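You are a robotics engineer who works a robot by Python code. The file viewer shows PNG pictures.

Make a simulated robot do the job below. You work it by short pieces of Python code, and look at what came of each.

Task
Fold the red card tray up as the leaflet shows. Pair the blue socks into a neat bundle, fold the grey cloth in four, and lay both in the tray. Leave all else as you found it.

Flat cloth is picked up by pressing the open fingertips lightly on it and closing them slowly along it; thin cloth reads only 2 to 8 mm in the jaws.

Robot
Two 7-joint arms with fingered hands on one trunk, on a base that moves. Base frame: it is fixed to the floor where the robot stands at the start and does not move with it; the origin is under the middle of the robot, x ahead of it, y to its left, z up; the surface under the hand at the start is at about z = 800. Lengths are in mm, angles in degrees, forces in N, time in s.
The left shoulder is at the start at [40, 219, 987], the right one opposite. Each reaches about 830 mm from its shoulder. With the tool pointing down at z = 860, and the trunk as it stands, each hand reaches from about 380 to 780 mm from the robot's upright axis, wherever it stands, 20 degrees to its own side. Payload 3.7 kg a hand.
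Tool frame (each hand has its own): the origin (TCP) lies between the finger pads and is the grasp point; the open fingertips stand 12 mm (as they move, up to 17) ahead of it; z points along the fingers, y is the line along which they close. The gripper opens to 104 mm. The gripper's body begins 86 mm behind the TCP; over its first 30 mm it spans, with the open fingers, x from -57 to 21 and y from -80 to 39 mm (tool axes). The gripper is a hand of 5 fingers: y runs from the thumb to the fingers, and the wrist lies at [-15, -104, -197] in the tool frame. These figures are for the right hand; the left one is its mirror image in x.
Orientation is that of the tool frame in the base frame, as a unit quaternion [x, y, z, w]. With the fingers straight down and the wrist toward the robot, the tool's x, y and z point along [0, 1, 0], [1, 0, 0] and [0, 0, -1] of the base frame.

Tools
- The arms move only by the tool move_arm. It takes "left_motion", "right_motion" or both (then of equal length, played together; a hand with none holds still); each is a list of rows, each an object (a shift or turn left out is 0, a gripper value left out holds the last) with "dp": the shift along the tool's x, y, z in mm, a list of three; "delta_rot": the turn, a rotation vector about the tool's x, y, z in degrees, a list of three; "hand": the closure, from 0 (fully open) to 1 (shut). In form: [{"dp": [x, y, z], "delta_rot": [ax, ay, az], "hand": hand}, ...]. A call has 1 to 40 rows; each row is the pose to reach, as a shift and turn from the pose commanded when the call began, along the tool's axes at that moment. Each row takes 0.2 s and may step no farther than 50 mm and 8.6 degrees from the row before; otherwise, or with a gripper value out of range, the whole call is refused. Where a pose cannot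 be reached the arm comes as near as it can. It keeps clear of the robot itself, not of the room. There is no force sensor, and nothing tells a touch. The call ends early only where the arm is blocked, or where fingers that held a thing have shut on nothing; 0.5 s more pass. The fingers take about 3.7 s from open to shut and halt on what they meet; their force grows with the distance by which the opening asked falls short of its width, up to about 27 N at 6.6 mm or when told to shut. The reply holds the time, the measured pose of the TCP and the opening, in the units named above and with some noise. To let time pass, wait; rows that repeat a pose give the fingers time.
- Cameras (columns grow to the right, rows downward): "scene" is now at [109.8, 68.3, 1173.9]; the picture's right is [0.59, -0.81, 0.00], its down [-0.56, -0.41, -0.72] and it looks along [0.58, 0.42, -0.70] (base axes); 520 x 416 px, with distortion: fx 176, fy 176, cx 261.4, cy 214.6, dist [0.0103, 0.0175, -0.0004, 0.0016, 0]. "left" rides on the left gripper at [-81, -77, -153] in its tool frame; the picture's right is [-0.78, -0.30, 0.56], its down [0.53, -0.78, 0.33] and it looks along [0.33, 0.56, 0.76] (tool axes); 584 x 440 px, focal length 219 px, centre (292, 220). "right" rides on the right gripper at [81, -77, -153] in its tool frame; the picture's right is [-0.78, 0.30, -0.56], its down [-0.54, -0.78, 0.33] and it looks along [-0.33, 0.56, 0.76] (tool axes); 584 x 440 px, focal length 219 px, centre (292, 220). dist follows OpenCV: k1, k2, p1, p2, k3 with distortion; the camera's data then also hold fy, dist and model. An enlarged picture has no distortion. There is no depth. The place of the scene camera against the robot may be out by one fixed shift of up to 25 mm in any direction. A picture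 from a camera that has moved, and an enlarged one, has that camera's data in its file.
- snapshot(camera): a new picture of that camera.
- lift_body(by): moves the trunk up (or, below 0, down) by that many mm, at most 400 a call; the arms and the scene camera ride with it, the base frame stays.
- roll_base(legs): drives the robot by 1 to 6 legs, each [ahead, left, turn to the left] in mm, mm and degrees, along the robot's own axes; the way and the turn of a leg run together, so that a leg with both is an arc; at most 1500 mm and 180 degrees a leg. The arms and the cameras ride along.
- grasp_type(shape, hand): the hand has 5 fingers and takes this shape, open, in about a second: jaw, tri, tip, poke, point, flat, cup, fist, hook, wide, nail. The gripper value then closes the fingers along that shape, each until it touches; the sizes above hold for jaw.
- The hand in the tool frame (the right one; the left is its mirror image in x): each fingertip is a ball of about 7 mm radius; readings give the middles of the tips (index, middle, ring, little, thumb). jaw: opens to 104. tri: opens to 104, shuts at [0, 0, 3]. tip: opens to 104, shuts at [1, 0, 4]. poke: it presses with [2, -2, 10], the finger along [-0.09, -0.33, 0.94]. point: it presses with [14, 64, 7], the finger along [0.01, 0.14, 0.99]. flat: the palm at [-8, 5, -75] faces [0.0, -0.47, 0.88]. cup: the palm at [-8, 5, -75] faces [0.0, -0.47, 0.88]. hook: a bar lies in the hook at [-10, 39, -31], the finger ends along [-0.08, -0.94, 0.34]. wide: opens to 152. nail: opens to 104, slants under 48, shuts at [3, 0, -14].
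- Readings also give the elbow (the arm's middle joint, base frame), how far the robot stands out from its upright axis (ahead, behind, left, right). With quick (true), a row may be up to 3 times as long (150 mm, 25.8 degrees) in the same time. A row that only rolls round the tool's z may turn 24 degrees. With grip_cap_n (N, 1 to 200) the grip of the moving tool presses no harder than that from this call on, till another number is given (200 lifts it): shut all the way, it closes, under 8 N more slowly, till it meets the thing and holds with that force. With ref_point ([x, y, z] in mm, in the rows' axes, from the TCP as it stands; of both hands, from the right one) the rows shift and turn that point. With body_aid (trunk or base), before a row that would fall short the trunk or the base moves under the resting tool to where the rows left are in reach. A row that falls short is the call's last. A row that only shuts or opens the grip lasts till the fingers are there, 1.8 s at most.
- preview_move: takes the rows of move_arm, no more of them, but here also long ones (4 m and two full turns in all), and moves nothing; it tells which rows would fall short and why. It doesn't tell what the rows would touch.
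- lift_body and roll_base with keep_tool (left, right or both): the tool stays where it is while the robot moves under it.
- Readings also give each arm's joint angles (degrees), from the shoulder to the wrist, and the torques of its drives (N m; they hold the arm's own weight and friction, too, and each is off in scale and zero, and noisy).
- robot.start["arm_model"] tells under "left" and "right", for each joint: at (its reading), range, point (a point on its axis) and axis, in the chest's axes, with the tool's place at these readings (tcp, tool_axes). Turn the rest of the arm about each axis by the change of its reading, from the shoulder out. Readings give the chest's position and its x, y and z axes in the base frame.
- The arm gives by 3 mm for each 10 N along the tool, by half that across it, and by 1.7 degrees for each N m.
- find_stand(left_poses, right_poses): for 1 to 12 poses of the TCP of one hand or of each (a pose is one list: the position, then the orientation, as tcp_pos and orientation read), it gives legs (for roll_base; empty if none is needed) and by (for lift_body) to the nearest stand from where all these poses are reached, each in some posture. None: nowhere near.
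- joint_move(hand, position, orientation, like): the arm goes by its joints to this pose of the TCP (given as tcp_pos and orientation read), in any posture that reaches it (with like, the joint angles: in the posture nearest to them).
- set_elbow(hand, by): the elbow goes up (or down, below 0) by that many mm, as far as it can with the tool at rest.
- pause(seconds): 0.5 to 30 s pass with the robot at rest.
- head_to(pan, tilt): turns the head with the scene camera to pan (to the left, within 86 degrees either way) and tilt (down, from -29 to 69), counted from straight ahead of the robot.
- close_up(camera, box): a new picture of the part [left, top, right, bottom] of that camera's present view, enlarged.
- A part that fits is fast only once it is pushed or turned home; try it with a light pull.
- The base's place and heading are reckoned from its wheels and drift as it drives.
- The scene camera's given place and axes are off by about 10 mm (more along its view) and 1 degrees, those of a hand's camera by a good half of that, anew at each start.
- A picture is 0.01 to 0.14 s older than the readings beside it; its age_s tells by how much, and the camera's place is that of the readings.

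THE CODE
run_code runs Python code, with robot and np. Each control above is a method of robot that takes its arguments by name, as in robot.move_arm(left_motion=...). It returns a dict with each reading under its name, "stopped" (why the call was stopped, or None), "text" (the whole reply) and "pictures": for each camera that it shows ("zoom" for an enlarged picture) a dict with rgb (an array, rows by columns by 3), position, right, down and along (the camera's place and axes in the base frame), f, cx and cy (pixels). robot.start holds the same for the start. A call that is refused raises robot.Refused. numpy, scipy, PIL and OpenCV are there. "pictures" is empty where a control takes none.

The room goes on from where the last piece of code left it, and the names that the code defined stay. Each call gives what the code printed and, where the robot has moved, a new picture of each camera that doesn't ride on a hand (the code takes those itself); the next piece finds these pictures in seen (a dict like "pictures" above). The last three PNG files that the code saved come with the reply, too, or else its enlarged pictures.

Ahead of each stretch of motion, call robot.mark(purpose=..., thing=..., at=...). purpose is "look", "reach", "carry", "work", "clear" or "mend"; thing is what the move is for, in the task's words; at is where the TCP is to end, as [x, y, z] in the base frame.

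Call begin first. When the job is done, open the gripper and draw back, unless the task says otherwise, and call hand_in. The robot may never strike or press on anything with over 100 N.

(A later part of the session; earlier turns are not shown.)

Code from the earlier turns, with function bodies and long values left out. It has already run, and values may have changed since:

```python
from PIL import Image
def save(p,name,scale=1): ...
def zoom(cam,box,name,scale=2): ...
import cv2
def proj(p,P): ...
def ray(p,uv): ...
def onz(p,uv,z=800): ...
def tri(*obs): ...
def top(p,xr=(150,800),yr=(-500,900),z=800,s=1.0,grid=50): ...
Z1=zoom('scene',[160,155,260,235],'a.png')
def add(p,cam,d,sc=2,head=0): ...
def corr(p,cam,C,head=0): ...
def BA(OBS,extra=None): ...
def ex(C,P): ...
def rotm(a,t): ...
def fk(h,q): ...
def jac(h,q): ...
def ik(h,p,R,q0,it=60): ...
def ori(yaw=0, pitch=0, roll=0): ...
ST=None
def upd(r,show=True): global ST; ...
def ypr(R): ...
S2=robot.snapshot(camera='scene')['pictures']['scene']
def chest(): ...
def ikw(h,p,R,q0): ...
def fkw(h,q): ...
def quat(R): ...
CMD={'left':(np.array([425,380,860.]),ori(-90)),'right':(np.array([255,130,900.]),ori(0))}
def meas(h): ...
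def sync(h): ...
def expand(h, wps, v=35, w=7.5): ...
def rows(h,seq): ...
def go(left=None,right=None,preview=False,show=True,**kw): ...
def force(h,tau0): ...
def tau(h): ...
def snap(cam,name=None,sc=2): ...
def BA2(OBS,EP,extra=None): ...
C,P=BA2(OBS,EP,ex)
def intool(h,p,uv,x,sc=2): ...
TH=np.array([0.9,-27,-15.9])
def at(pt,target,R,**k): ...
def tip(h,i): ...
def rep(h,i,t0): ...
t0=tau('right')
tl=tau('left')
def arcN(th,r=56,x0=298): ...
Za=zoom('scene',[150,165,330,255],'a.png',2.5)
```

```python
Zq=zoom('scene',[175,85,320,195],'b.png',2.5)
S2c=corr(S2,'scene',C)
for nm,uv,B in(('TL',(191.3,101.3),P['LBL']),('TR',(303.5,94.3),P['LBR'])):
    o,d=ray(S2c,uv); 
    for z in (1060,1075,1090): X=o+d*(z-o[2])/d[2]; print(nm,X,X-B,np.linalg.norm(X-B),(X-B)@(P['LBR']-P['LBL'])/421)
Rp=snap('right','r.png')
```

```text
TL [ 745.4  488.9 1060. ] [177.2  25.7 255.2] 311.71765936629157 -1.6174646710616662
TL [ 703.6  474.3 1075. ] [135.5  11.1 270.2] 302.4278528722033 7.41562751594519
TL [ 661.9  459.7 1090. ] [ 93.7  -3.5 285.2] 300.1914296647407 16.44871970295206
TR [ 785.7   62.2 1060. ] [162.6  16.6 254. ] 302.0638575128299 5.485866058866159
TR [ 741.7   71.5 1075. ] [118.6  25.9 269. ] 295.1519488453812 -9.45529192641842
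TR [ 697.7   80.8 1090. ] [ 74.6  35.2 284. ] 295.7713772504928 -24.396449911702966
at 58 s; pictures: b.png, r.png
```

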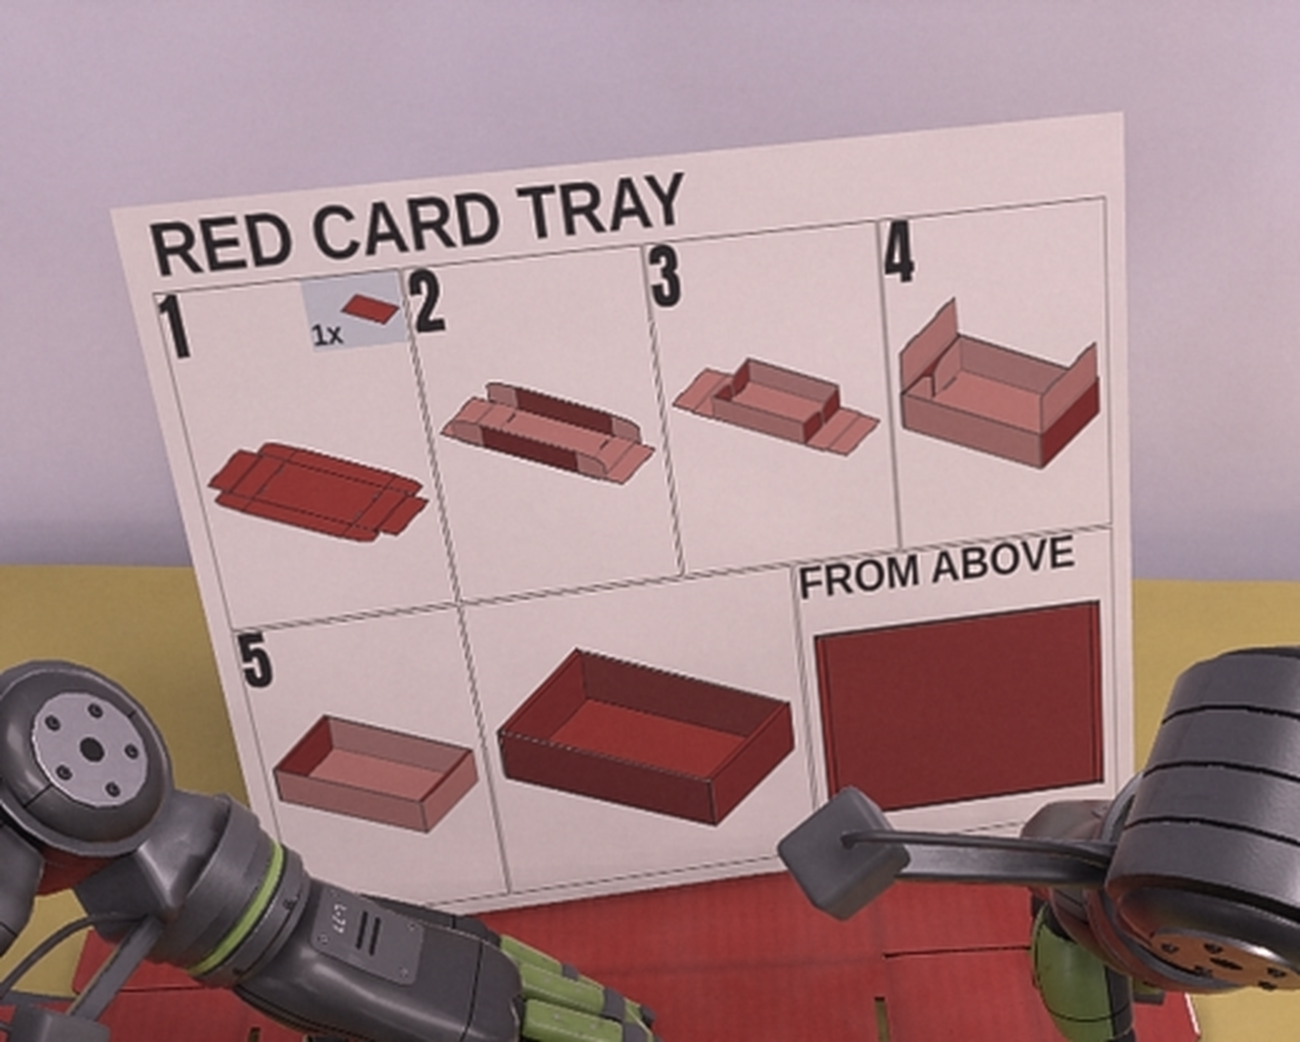

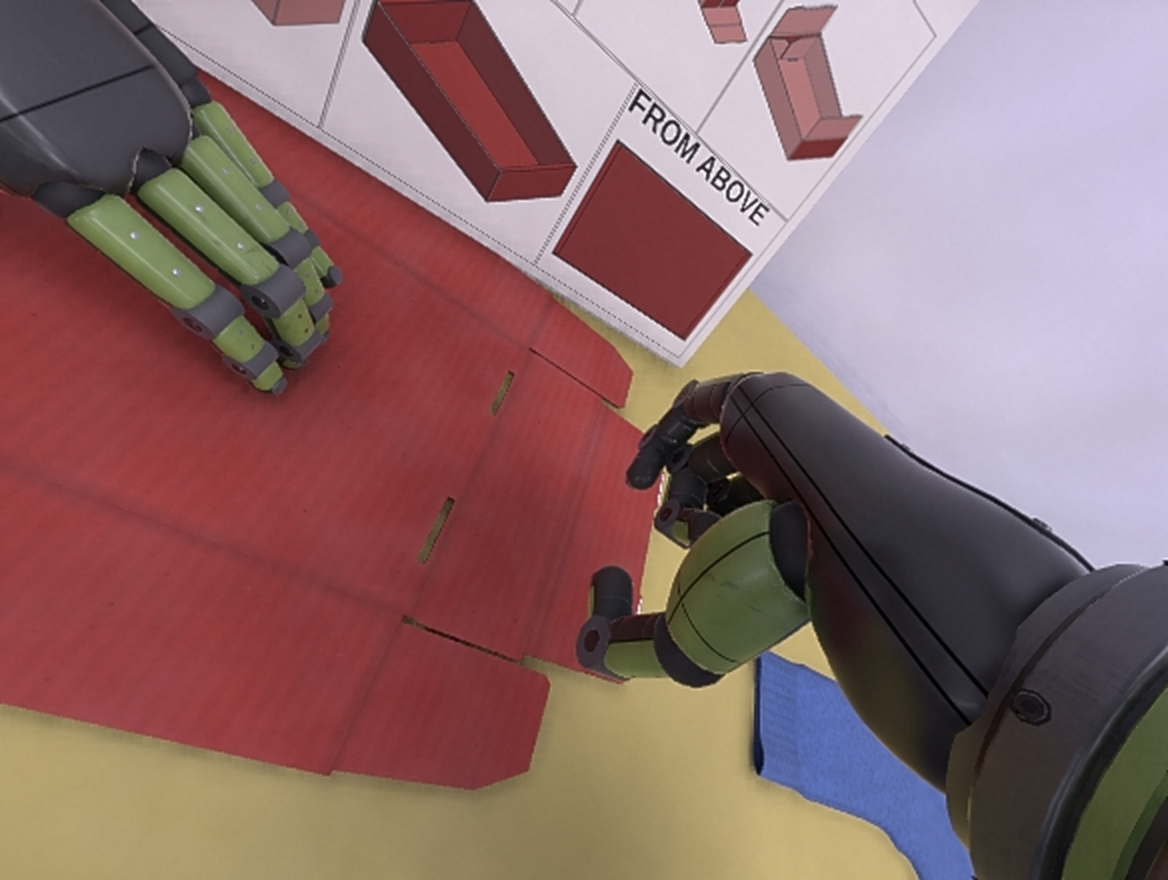

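```python
IXo=np.array([0.9,57.7,3.0]); Rs=ori(20,22)
robot.mark(purpose='reach',thing='leaflet (hold it back)',at=[561,271,845])
go(right=[at(IXo,[575,270,872],Rs,g=0.0,n=8,v=30),at(IXo,[600,288,865],Rs,n=3),at(IXo,[612,290,864],Rs,n=3)])
robot.mark(purpose='carry',thing='red card tray',at=[370,372,793])
go(left=[dict(p=[390,372,793],v=7)])
Zq=zoom('scene',[130,85,330,265],'b.png',2.5); Lp=snap('left','l.png')
```

```text
left [421.5 370.7 801.1] err [ 3.5 -1.3  9.1] ypr [-89.5   1.5   0.5] w 151.8 q [ 59.  28. -58.  58.  95. -74. -72.]
right [561.  270.6 846. ] err [0.  0.1 0.8] ypr [20.1 21.8 -0.2] w 100.2 q [ 70.   6. -85.  54.  25. -35.  57.]
t 61.6
left [392.8 370.7 800.6] err [ 2.8 -1.3  7.6] ypr [-89.5   1.4   0.3] w 151.5 q [ 56.  33. -58.  69.  94. -73. -67.]
right [559.7 270.2 846.1] err [-1.3 -0.3  0.9] ypr [20.1 22.2 -0.1] w 97.5 q [ 70.   6. -85.  55.  25. -35.  57.]
t 63.1
at 64 s; pictures: scene, b.png, l.png
```

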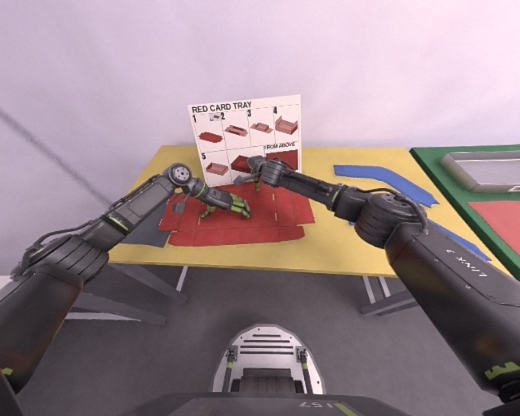

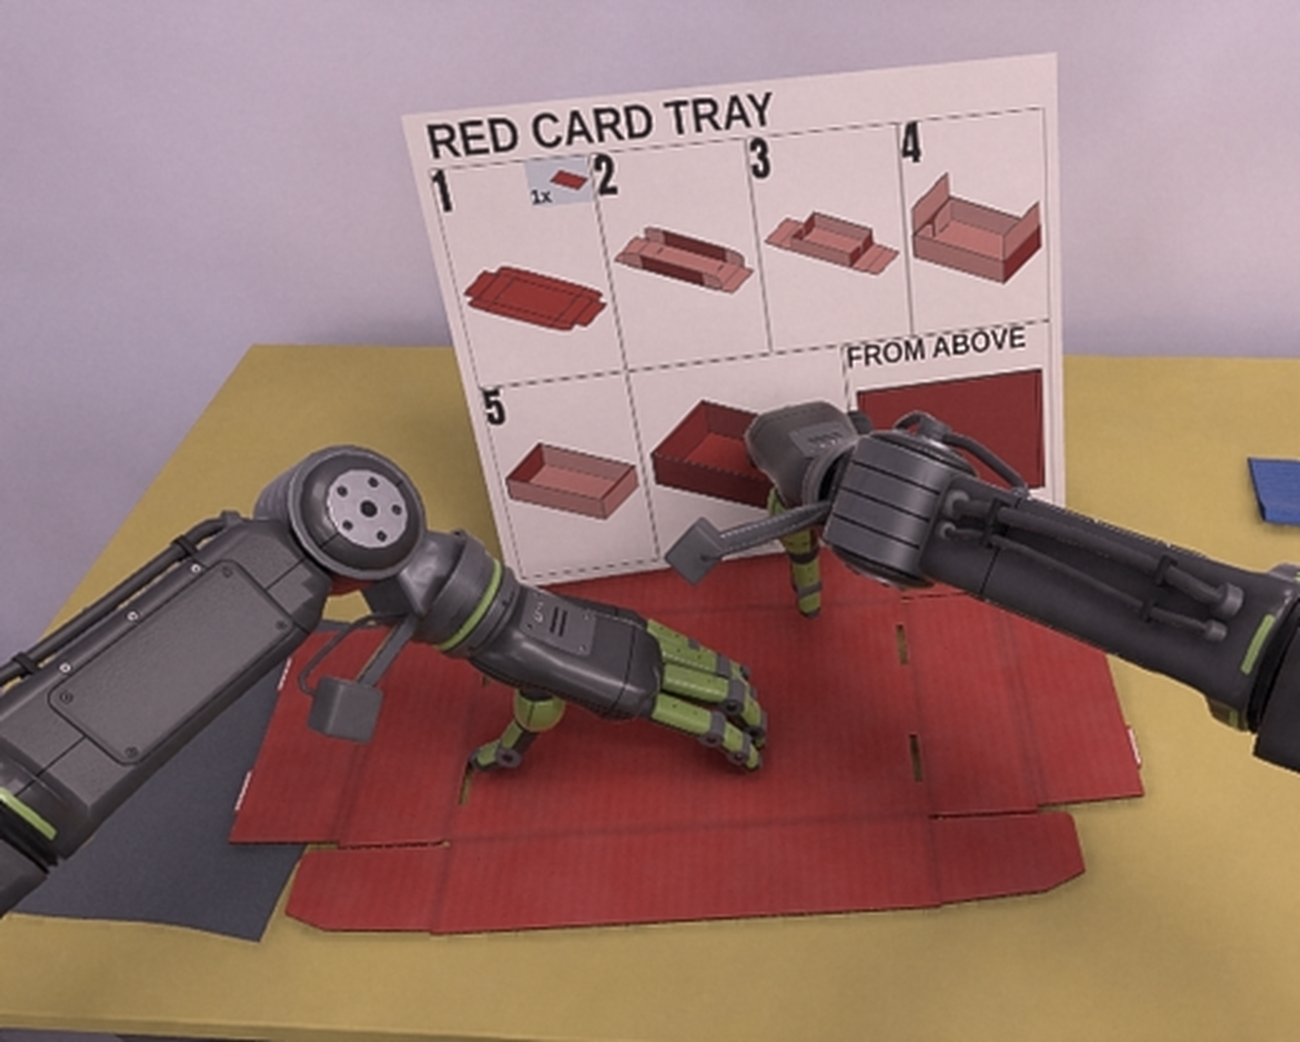

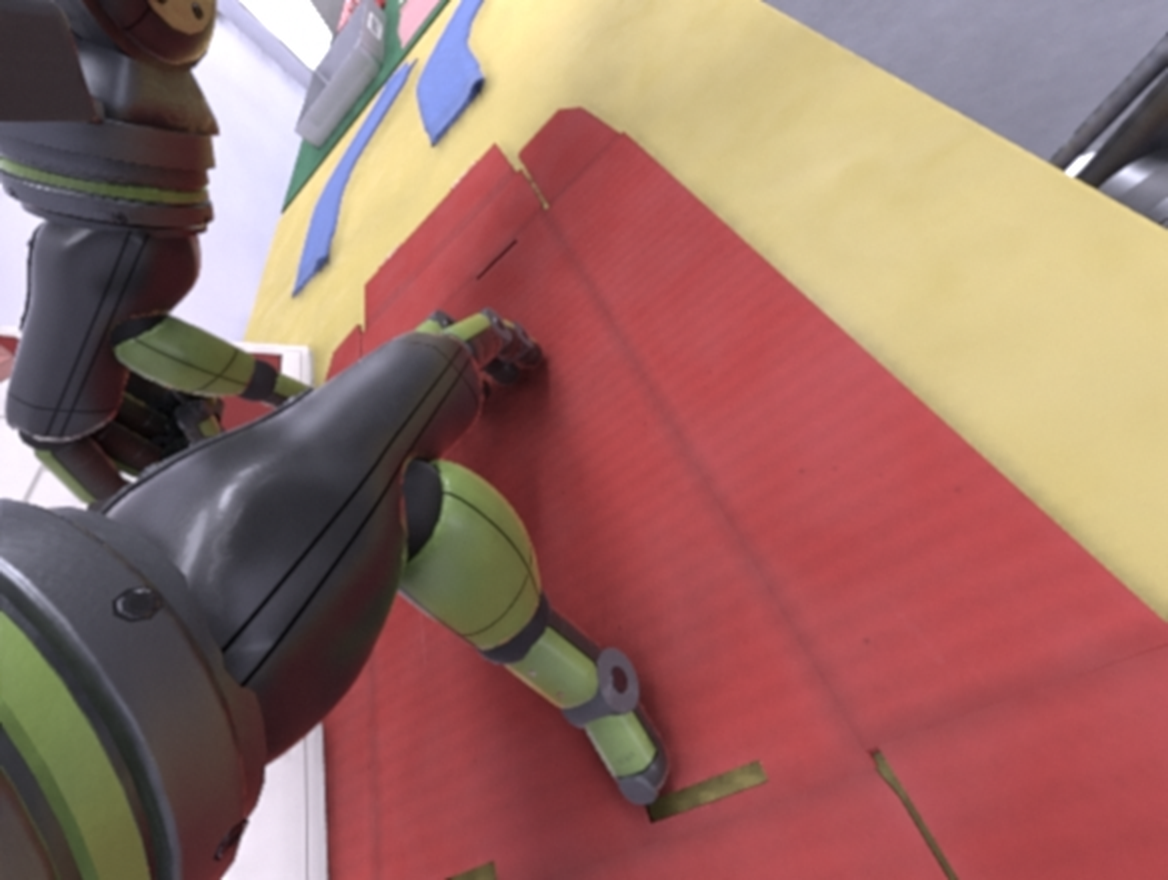

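```python
print(ST['right_fingertips'])
Za=zoom('scene',[150,165,330,255],'a.png',2.5)
Image.fromarray(top(corr(Za,'scene',C),xr=(250,660),yr=(20,640),z=806,s=2,grid=20)).save('a.png')
Rp=snap('right','r.png'); Zb=zoom('scene',[192,172,232,197],'c.png')
```

```text
[[-0.4, 57.9, 2.5], [-9.2, -3.6, -47.3], [-24.5, -6.9, -55.3], [-37.4, -7.7, -61.7], [-0.2, -59.5, 2.3]]
at 67 s; pictures: a.png, r.png, c.png
```

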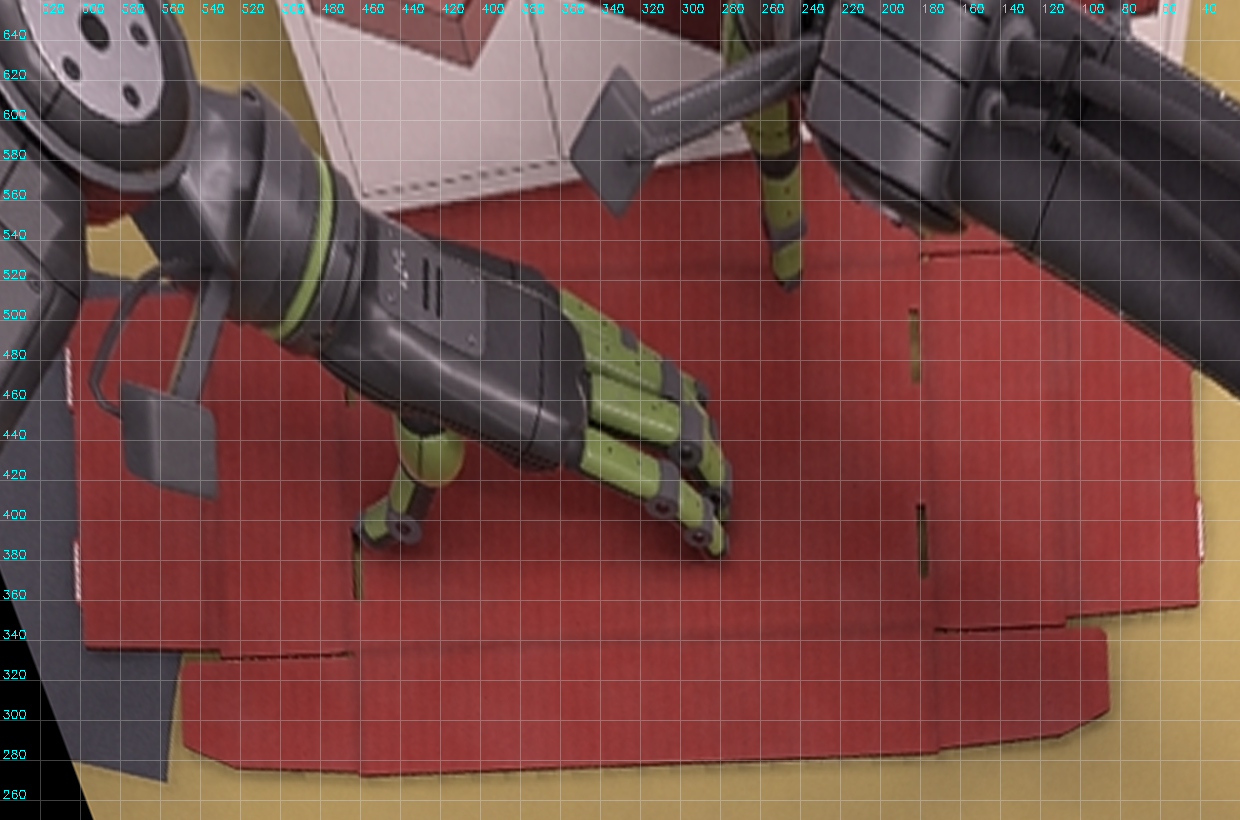

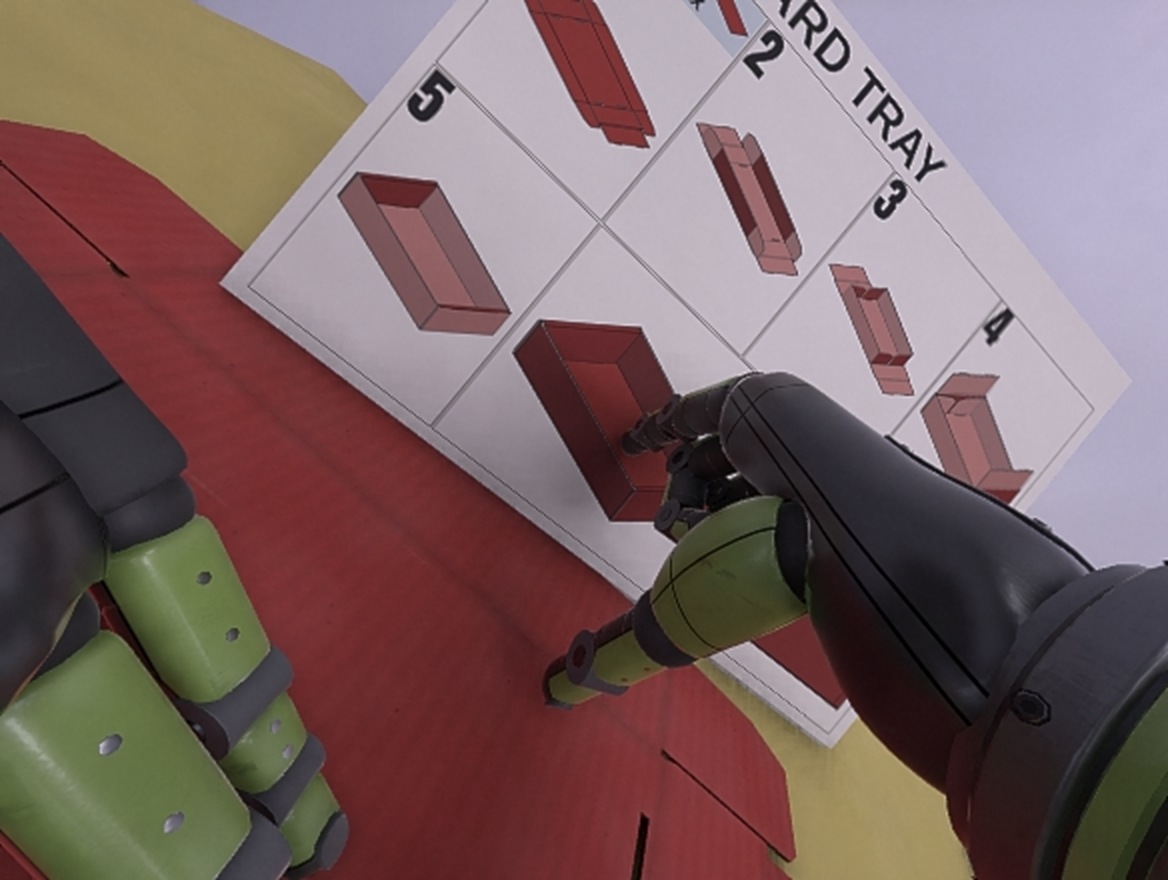

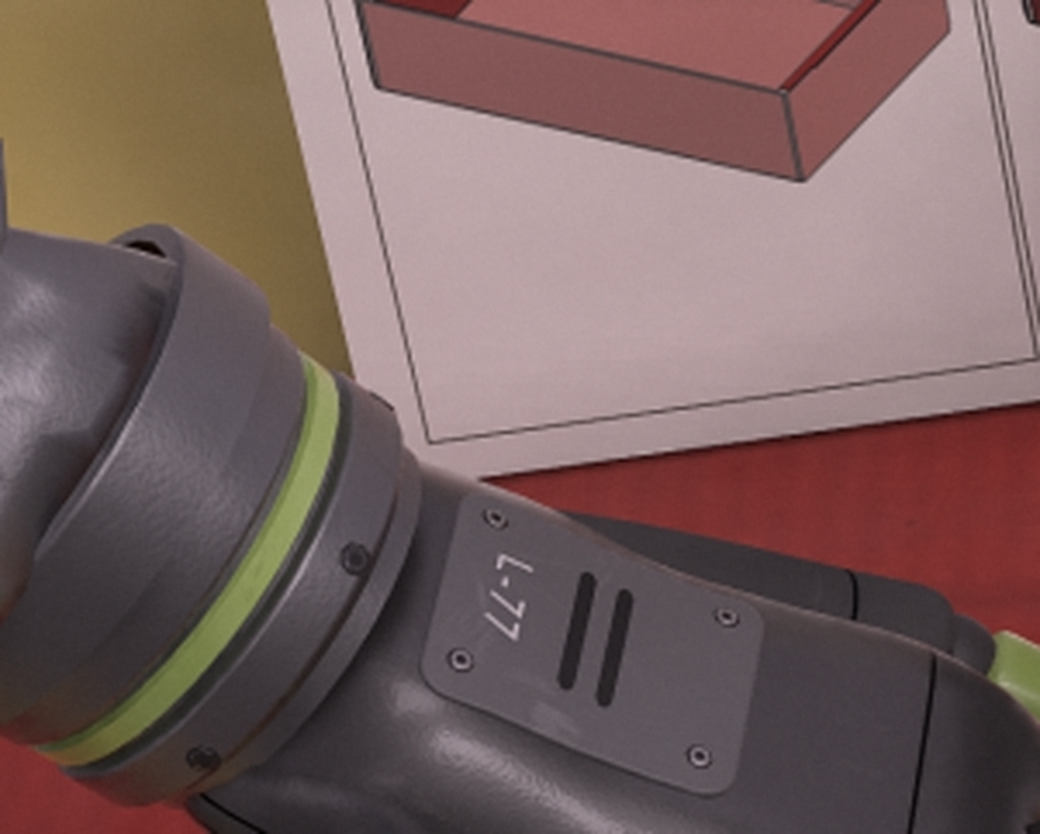

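```python
robot.mark(purpose='mend',thing='leaflet (slide it back off the card)',at=[600,274,845])
t0=tau('right'); tl2=tau('left')
for x in (617,623,629):
    go(right=[at(IXo,[x,290+(x-612)*0.15,863],Rs,v=3)],show=False); print(x,end=' '); e,F=rep('right',0,t0)
    if np.linalg.norm(F)>12: break
Rp=snap('right','r.png');Za=zoom('scene',[150,165,330,255],'a.png',2.5)
Image.fromarray(top(corr(Za,'scene',C),xr=(250,660),yr=(20,640),z=806,s=2,grid=20)).save('a.png')
```

```text
617 e [-1.5  1.   1.8] F [-3.6 -0.6  1.9] tip [611.7 289.1 863.1] [ -0.4  52.9   3.2   0.  -58.9   1.5] ypr [20.1 22.3 -0.1]
623 e [-2.   1.8  5.7] F [-0.3  1.6  4.2] tip [612.8 290.9 864.1] [  1.1  47.9   4.9   0.  -58.9   1.5] ypr [20.4 22.9 -0.1]
629 e [-2.3  2.3  6.5] F [-3.   0.7  5.6] tip [617.9 292.1 865.1] [  1.   47.4   4.4  -0.1 -59.8   2.2] ypr [20.5 22.9 -0.1]
at 70 s; pictures: scene, r.png, a.png
```

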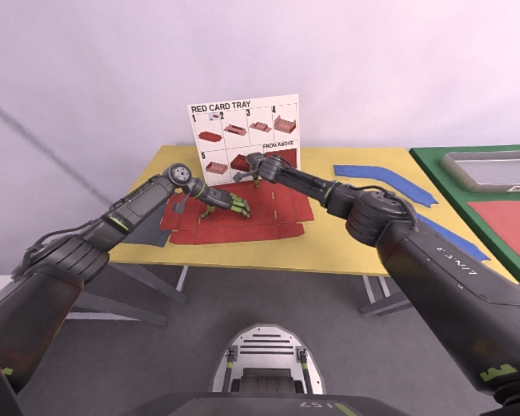

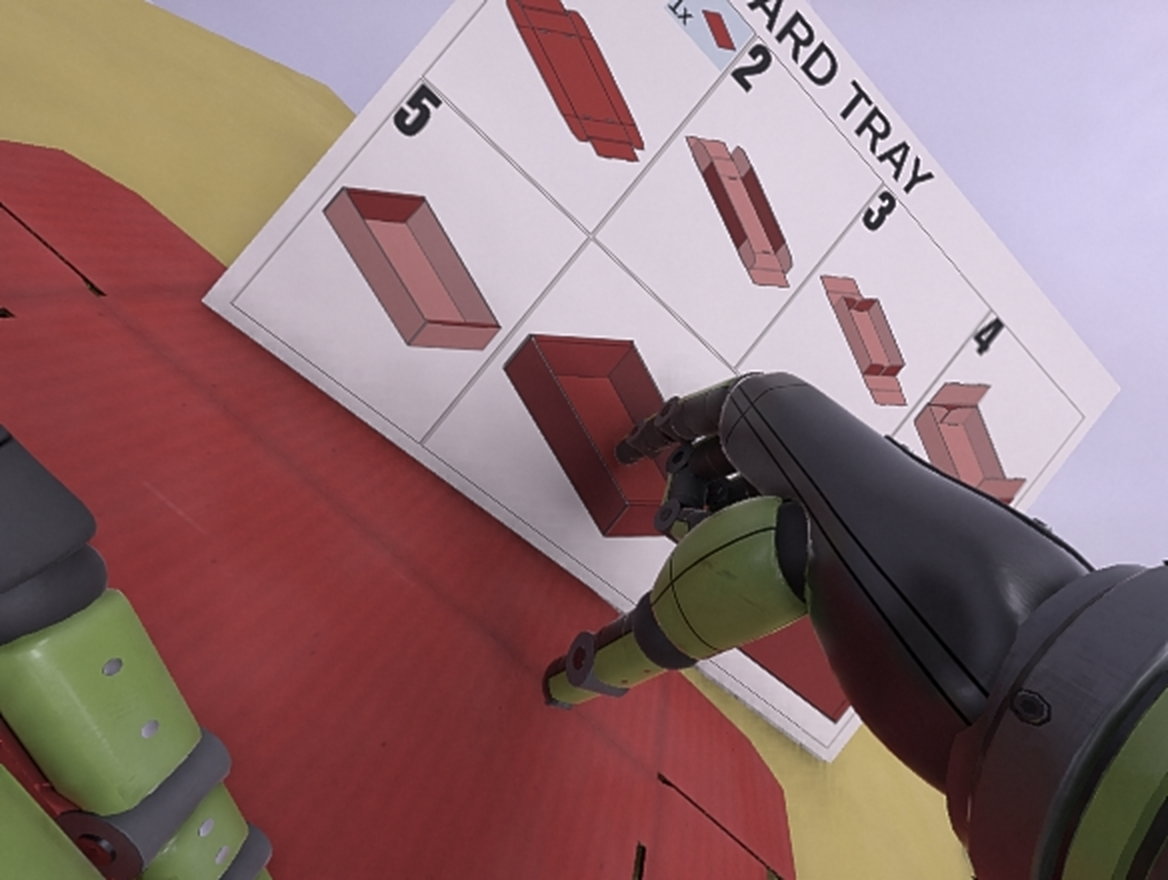

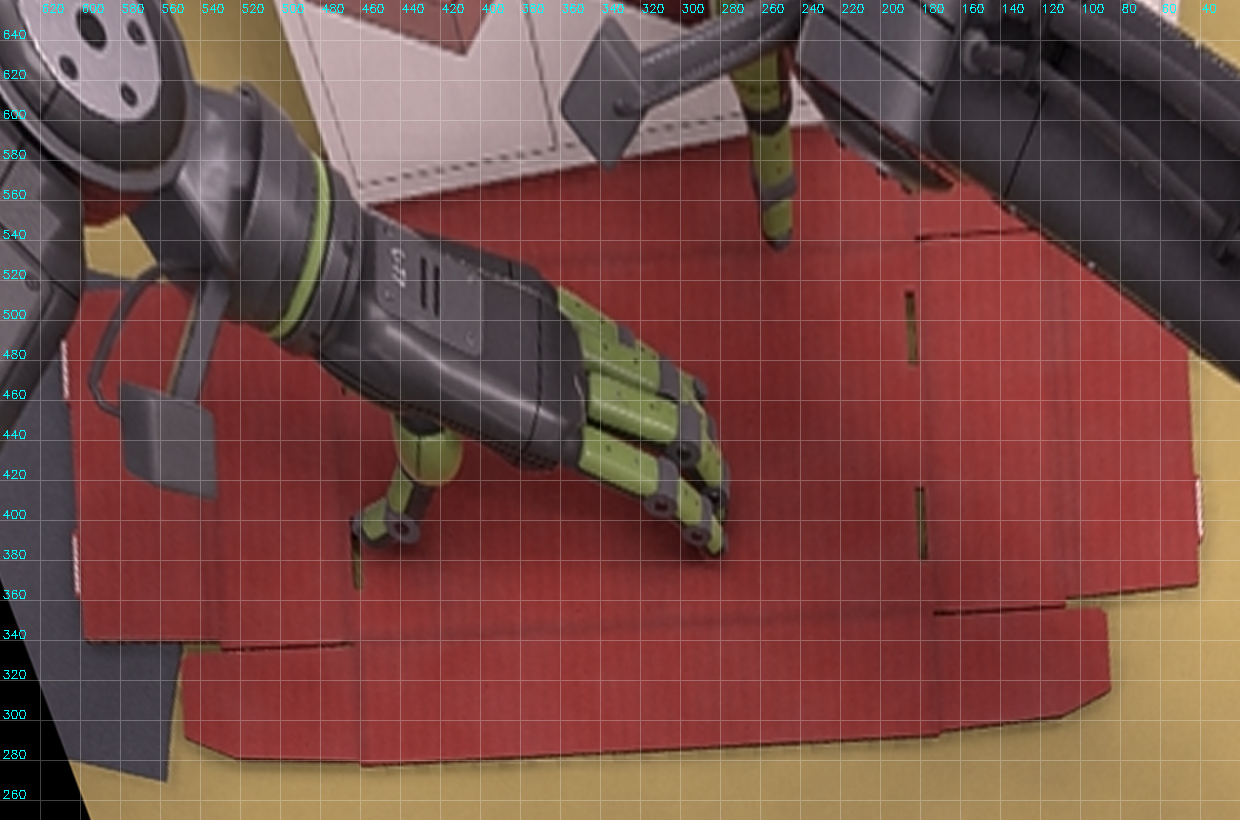

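```python
Zb=zoom('right',[0,60,160,180],'b.png')
Zbc=corr(Zb,'right',C)
Image.fromarray(top(Zbc,xr=(480,640),yr=(400,580),z=804,s=5,grid=10)).save('a.png')
Image.fromarray(top(corr(Z1,'scene',C),xr=(480,640),yr=(400,580),z=806,s=5,grid=10)).save('c.png')
```

```text
at 72 s; pictures: b.png, a.png, c.png
```

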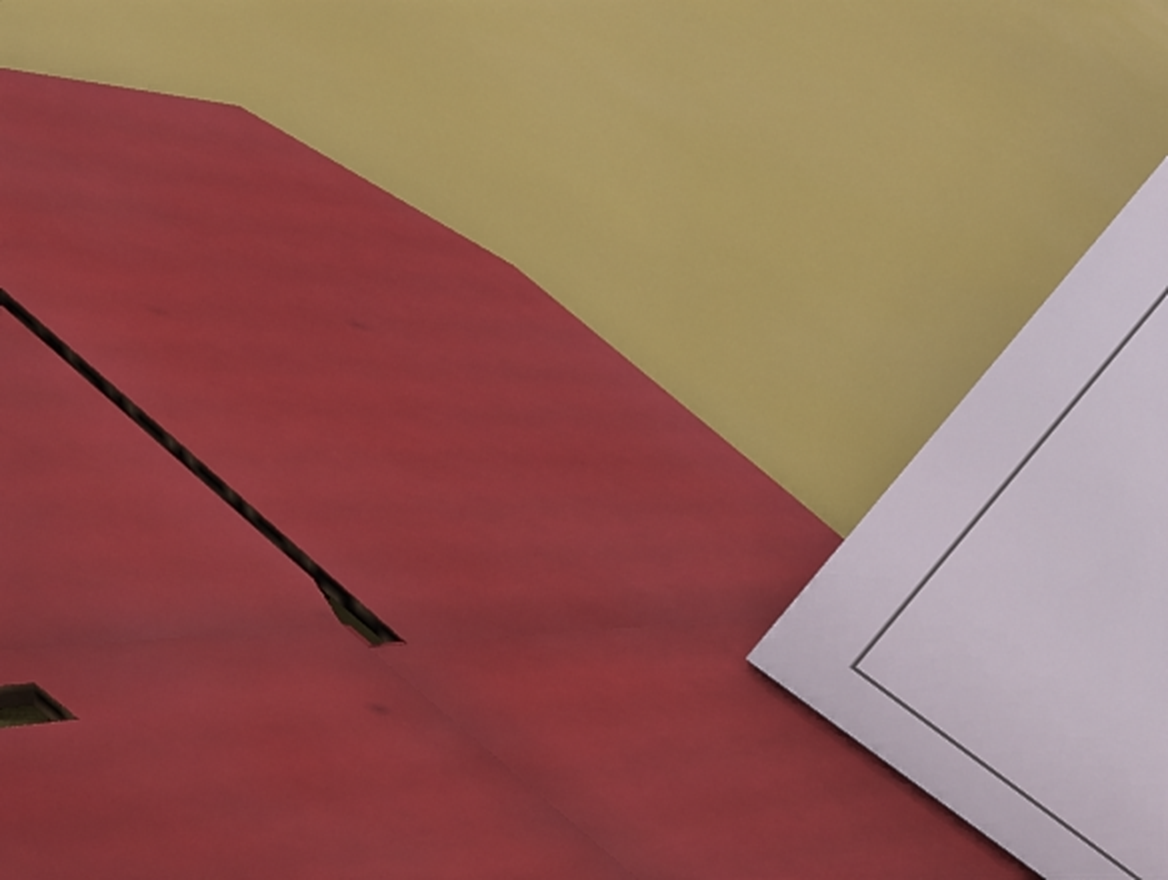

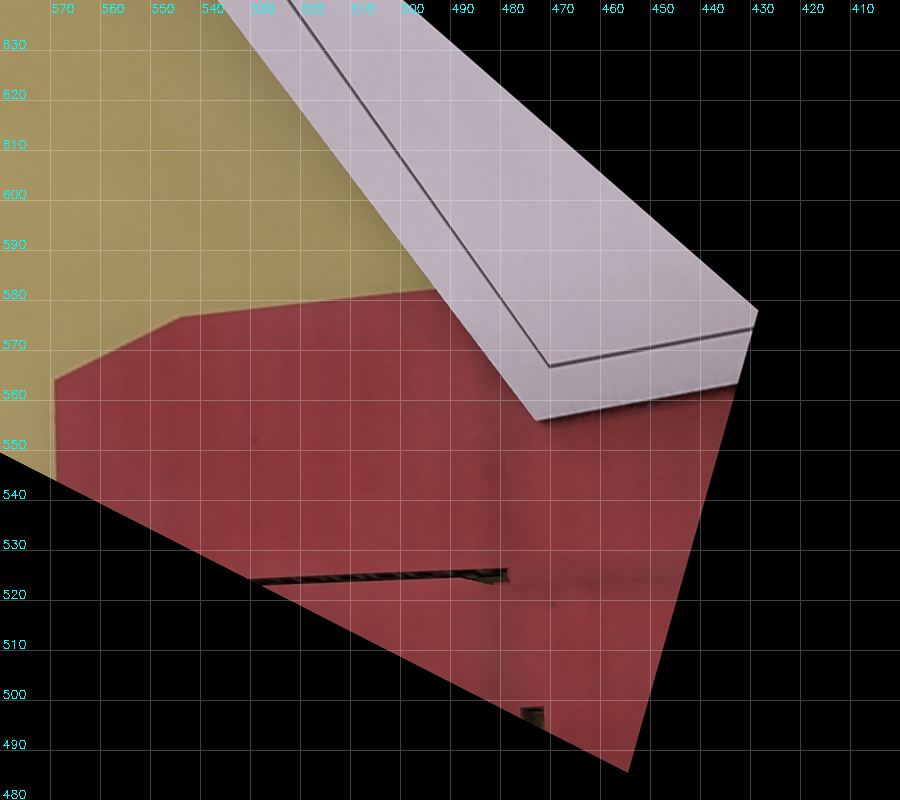

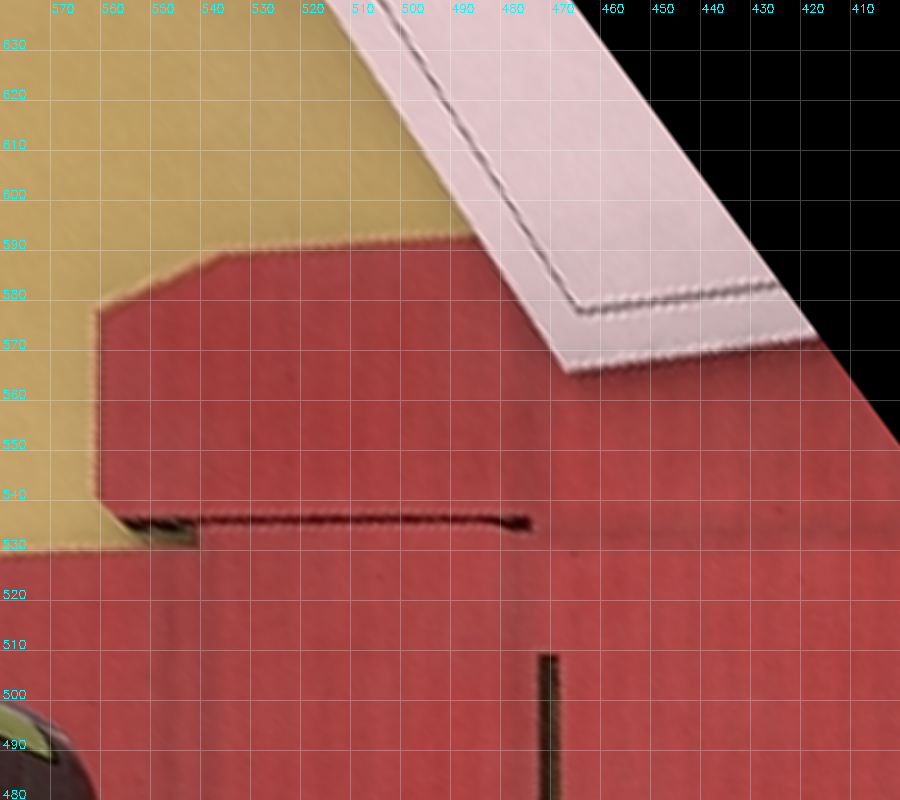

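```python
Rs2=ori(20,42)
robot.mark(purpose='mend',thing='leaflet (slide it back off the card)',at=[660,285,935])
wp=[at(IXo,[606,290,868],Rs,n=2),at(IXo,[655,298,965],Rs2,v=25)]
go(right=wp+[at(IXo,[715,308,972],Rs2)],preview=True)
go(right=wp,left=[dict(p=[392,371,787],n=4)]); t0=tau('right')
for x,z in ((668,966),(676,968),(684,970)):
    go(right=[at(IXo,[x,298+(x-655)*0.17,z],Rs2,v=4)],show=False); print(x,end=' '); e,F=rep('right',0,t0)
    if np.linalg.norm(F)>10: break
Rp=snap('right','r.png');Za=zoom('scene',[150,90,330,255],'a.png',2.5)
```

```text
right hand would fall short: row 8 (row 8: the arm is stretched; short by 18.0 mm and 0.0 degrees; no clear posture reaches the last pose from here; it does with the base 100.0 mm ahead and 0.0 to the left; with body_aid the robot looks for a place from which the rows are in reach)
right fingertips at the last pose, as now bent (base frame): [[709.0, 305.0, 965.0], [644.0, 272.0, 968.0], [642.0, 254.0, 972.0], [641.0, 241.0, 976.0], [632.0, 277.0, 894.0]]
left [393.3 371.2 800. ] err [ 1.3  0.2 13. ] ypr [-89.6   1.8   0.6] w 151.8 q [ 56.  33. -57.  68.  94. -73. -68.]
right [613.1 282.  928.5] err [-0.   0.2 -0.1] ypr [20.2 42.2 -0. ] w 93.6 q [ 67.   3. -72.  49.  -8. -24.  73.]
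t 74.7
668 e [ 0.1 -0.6  0.1] F [-4.1 -2.4  1. ] tip [668.2 298.7 966.9] [ -0.1  58.1   2.4  -0.4 -59.2   2.3] ypr [20.1 42.1 -0.2]
676 e [-0.2  0.  -0.1] F [-4.  -1.6  1.2] tip [675.9 300.7 968.7] [ -0.1  58.1   2.4  -0.4 -59.2   2.3] ypr [20.2 42.2 -0. ]
684 e [-0.9  0.1  1. ] F [-13.6  -5.1   3.8] tip [681.6 301.9 970.9] [  0.2  56.3   2.4  -0.4 -59.2   2.3] ypr [20.2 42.5 -0.3]
at 78 s; pictures: scene, r.png, a.png
```

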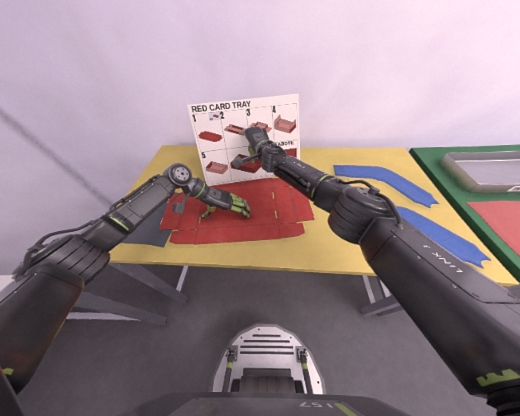

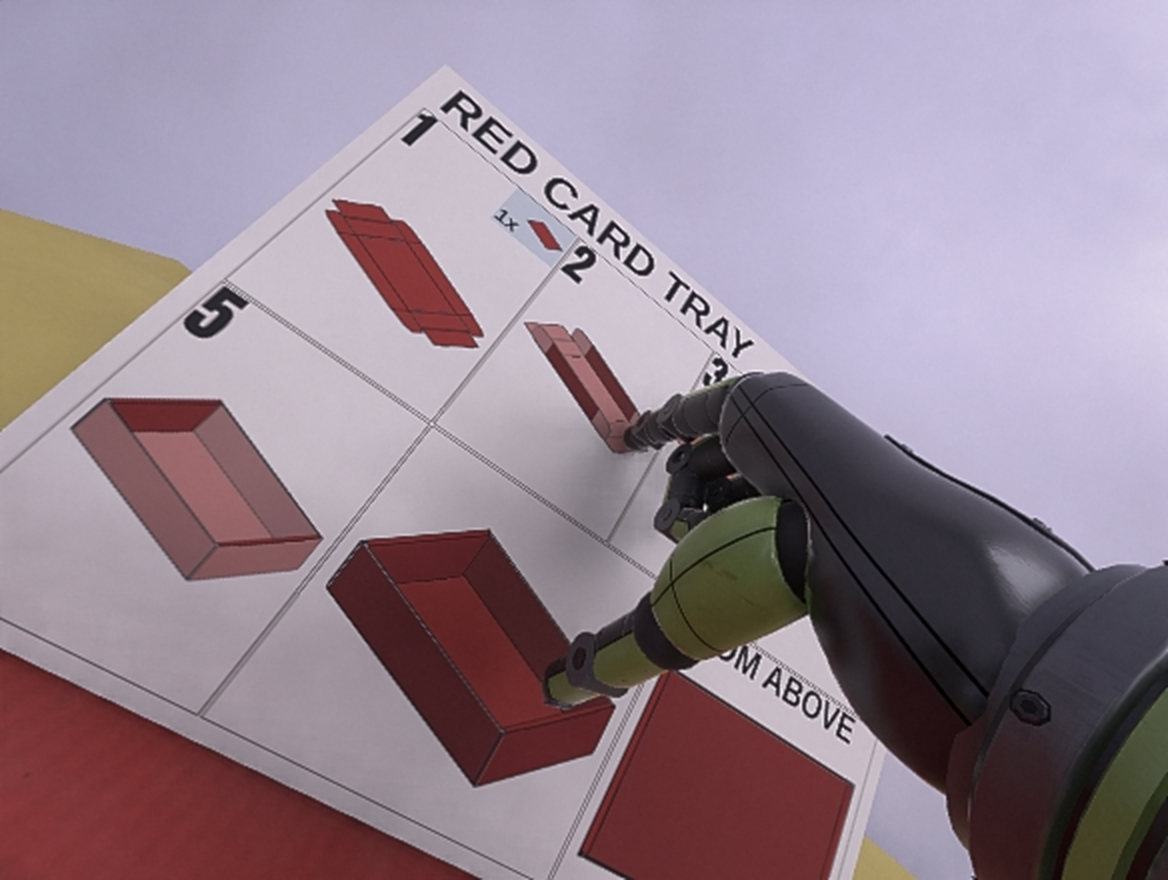

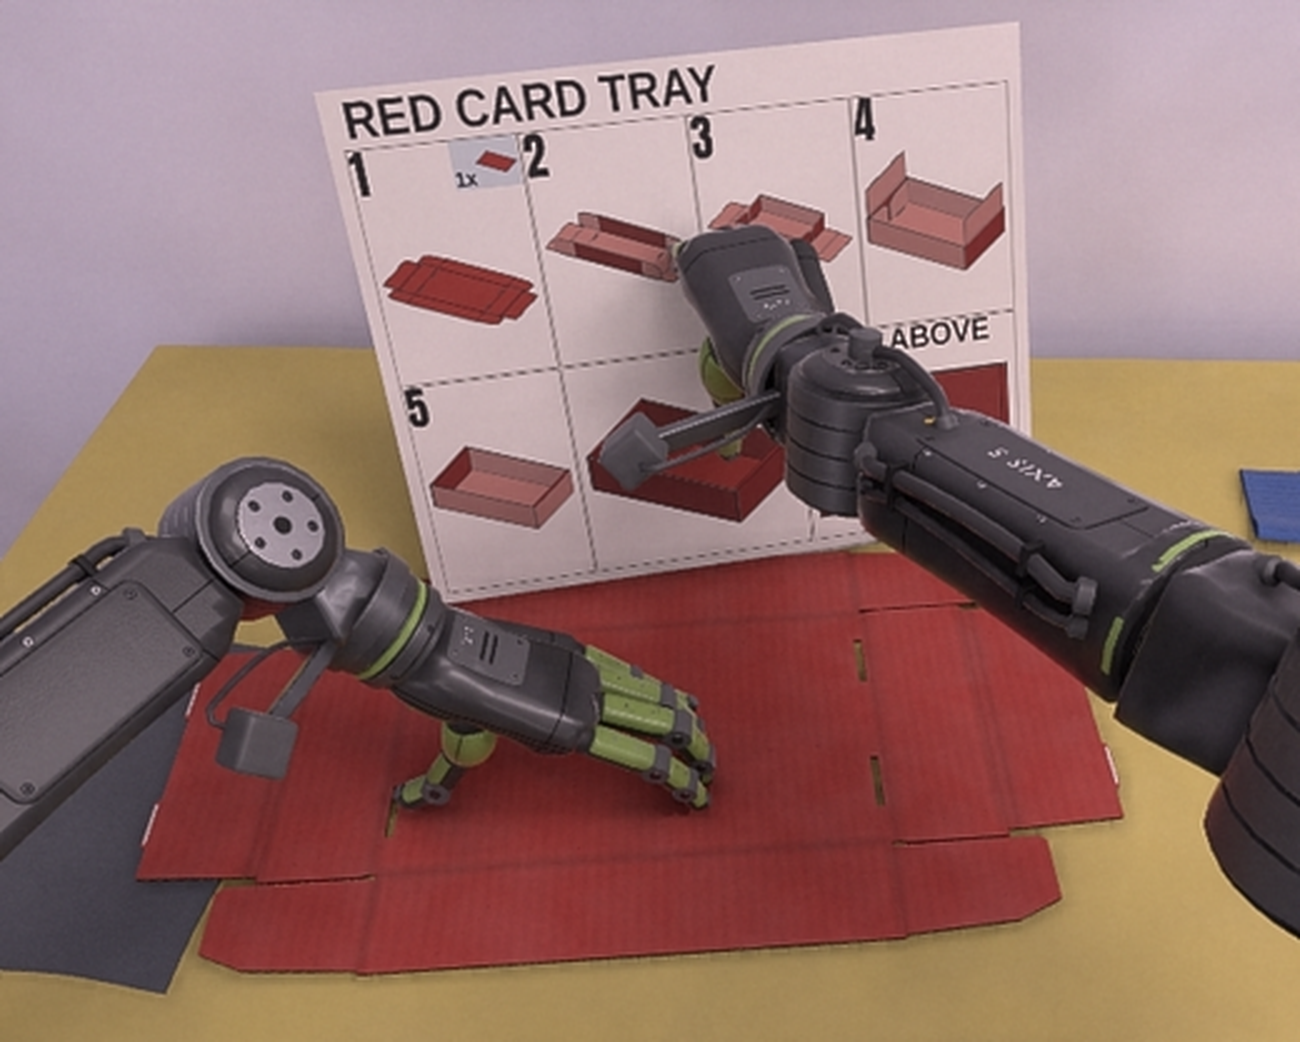

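```python
A1=robot.close_up(camera='scene',box=[180,90,320,250])['pictures']['zoom']
go(right=[at(IXo,[690,304,972],Rs2,v=3)],show=False); rep('right',0,t0); rep('left',4,tl)
A2=robot.close_up(camera='scene',box=[180,90,320,250])['pictures']['zoom']
g1=cv2.cvtColor(A1['rgb'],cv2.COLOR_RGB2GRAY);g2=cv2.cvtColor(A2['rgb'],cv2.COLOR_RGB2GRAY)
Image.fromarray(np.dstack([g1,g2,g2])).resize((g1.shape[1]*2,g1.shape[0]*2),Image.LANCZOS).save('a.png'); print(A1['position']-A2['position'],np.degrees(A1['along']-A2['along'])*10)
```

```text
e [-1.3  0.2  2.3] F [-23.3  -9.    7. ] tip [687.1 303.1 974.3] [  0.2  56.3   2.4   0.2 -60.5   2.2] ypr [20.2 42.7 -0.1]
e [ 2.2 -0.5 13.6] F [ 0.3  1.1 23.9] tip [394.3 456.  815.1] [ -6.2  83.1 -14.6   1.  -85.  -17.4] ypr [-89.6   2.    0.7]
[ 0.1  0.1 -0.1] [-0.1 -0.1 -0.1]
at 79 s; pictures: scene, a.png
```

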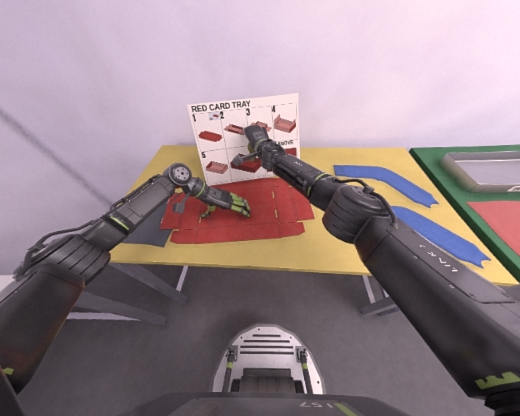

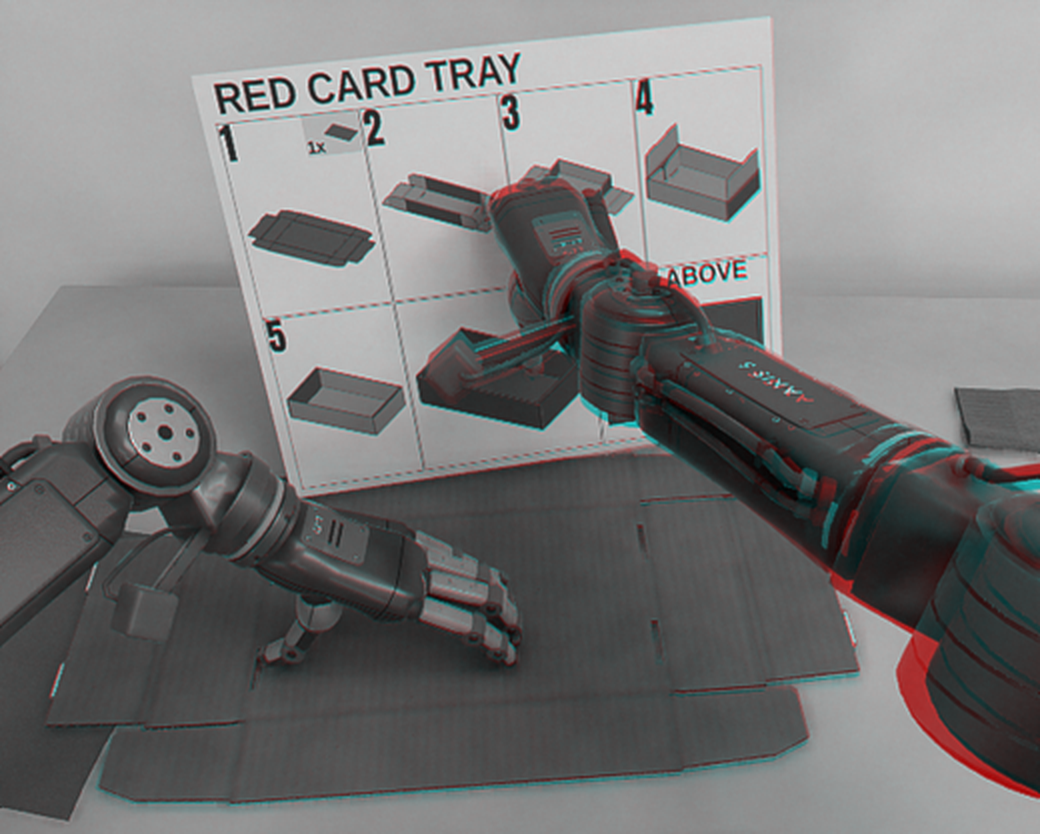

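```python
robot.mark(purpose='clear',thing='leaflet',at=[330,90,900])
go(right=[at(IXo,[660,298,965],Rs2,n=2),dict(p=[430,150,915],R=ori(10,20),g=0.65,v=45),dict(p=[330,90,900],R=ori(0,20),v=45)],show=False)
robot.mark(purpose='carry',thing='red card tray',at=[325,290,787])
c0=np.array([441,326,0.]); c1=np.array([367,240,0.]); pL=CMD['left'][0].copy()
def drag(t): return dict(p=rotm([0,0,1],np.radians(-6.5*t))@(pL-c0)+c0+(c1-c0)*t,R=ori(-90-6.5*t,0),v=10)
go(left=[drag(0.5)]); rep('left',4,tl)
def topv(name='a.png',box=[140,150,350,300],xr=(100,660),yr=(-100,640),z=806):
    Z=robot.close_up(camera='scene',box=box)['pictures']['zoom']; Zc=corr(Z,'scene',C)
    Image.fromarray(top(Zc,xr=xr,yr=yr,z=z,s=1.7,grid=20)).save(name); return Zc
topv();
```

```text
left [362.5 331.4 799.5] err [ 4.9  0.7 12.5] ypr [-92.1   1.6   0.8] w 151.8 q [ 54.  33. -59.  78.  91. -71. -61.]
right [331.2  89.9 900.1] err [ 1.2 -0.1  0.1] ypr [-0.  20.2  0.2] w 36.9 q [ 65.  47. -86. 131.  11. -84.  86.]
t 84.3
e [ 4.9  0.7 12.5] F [ 5.7  4.3 21.9] tip [365.5 416.4 814.3] [ -6.2  83.1 -14.6   0.2 -84.6 -17.2] ypr [-92.1   1.6   0.8]
at 84 s; pictures: scene, a.png
```

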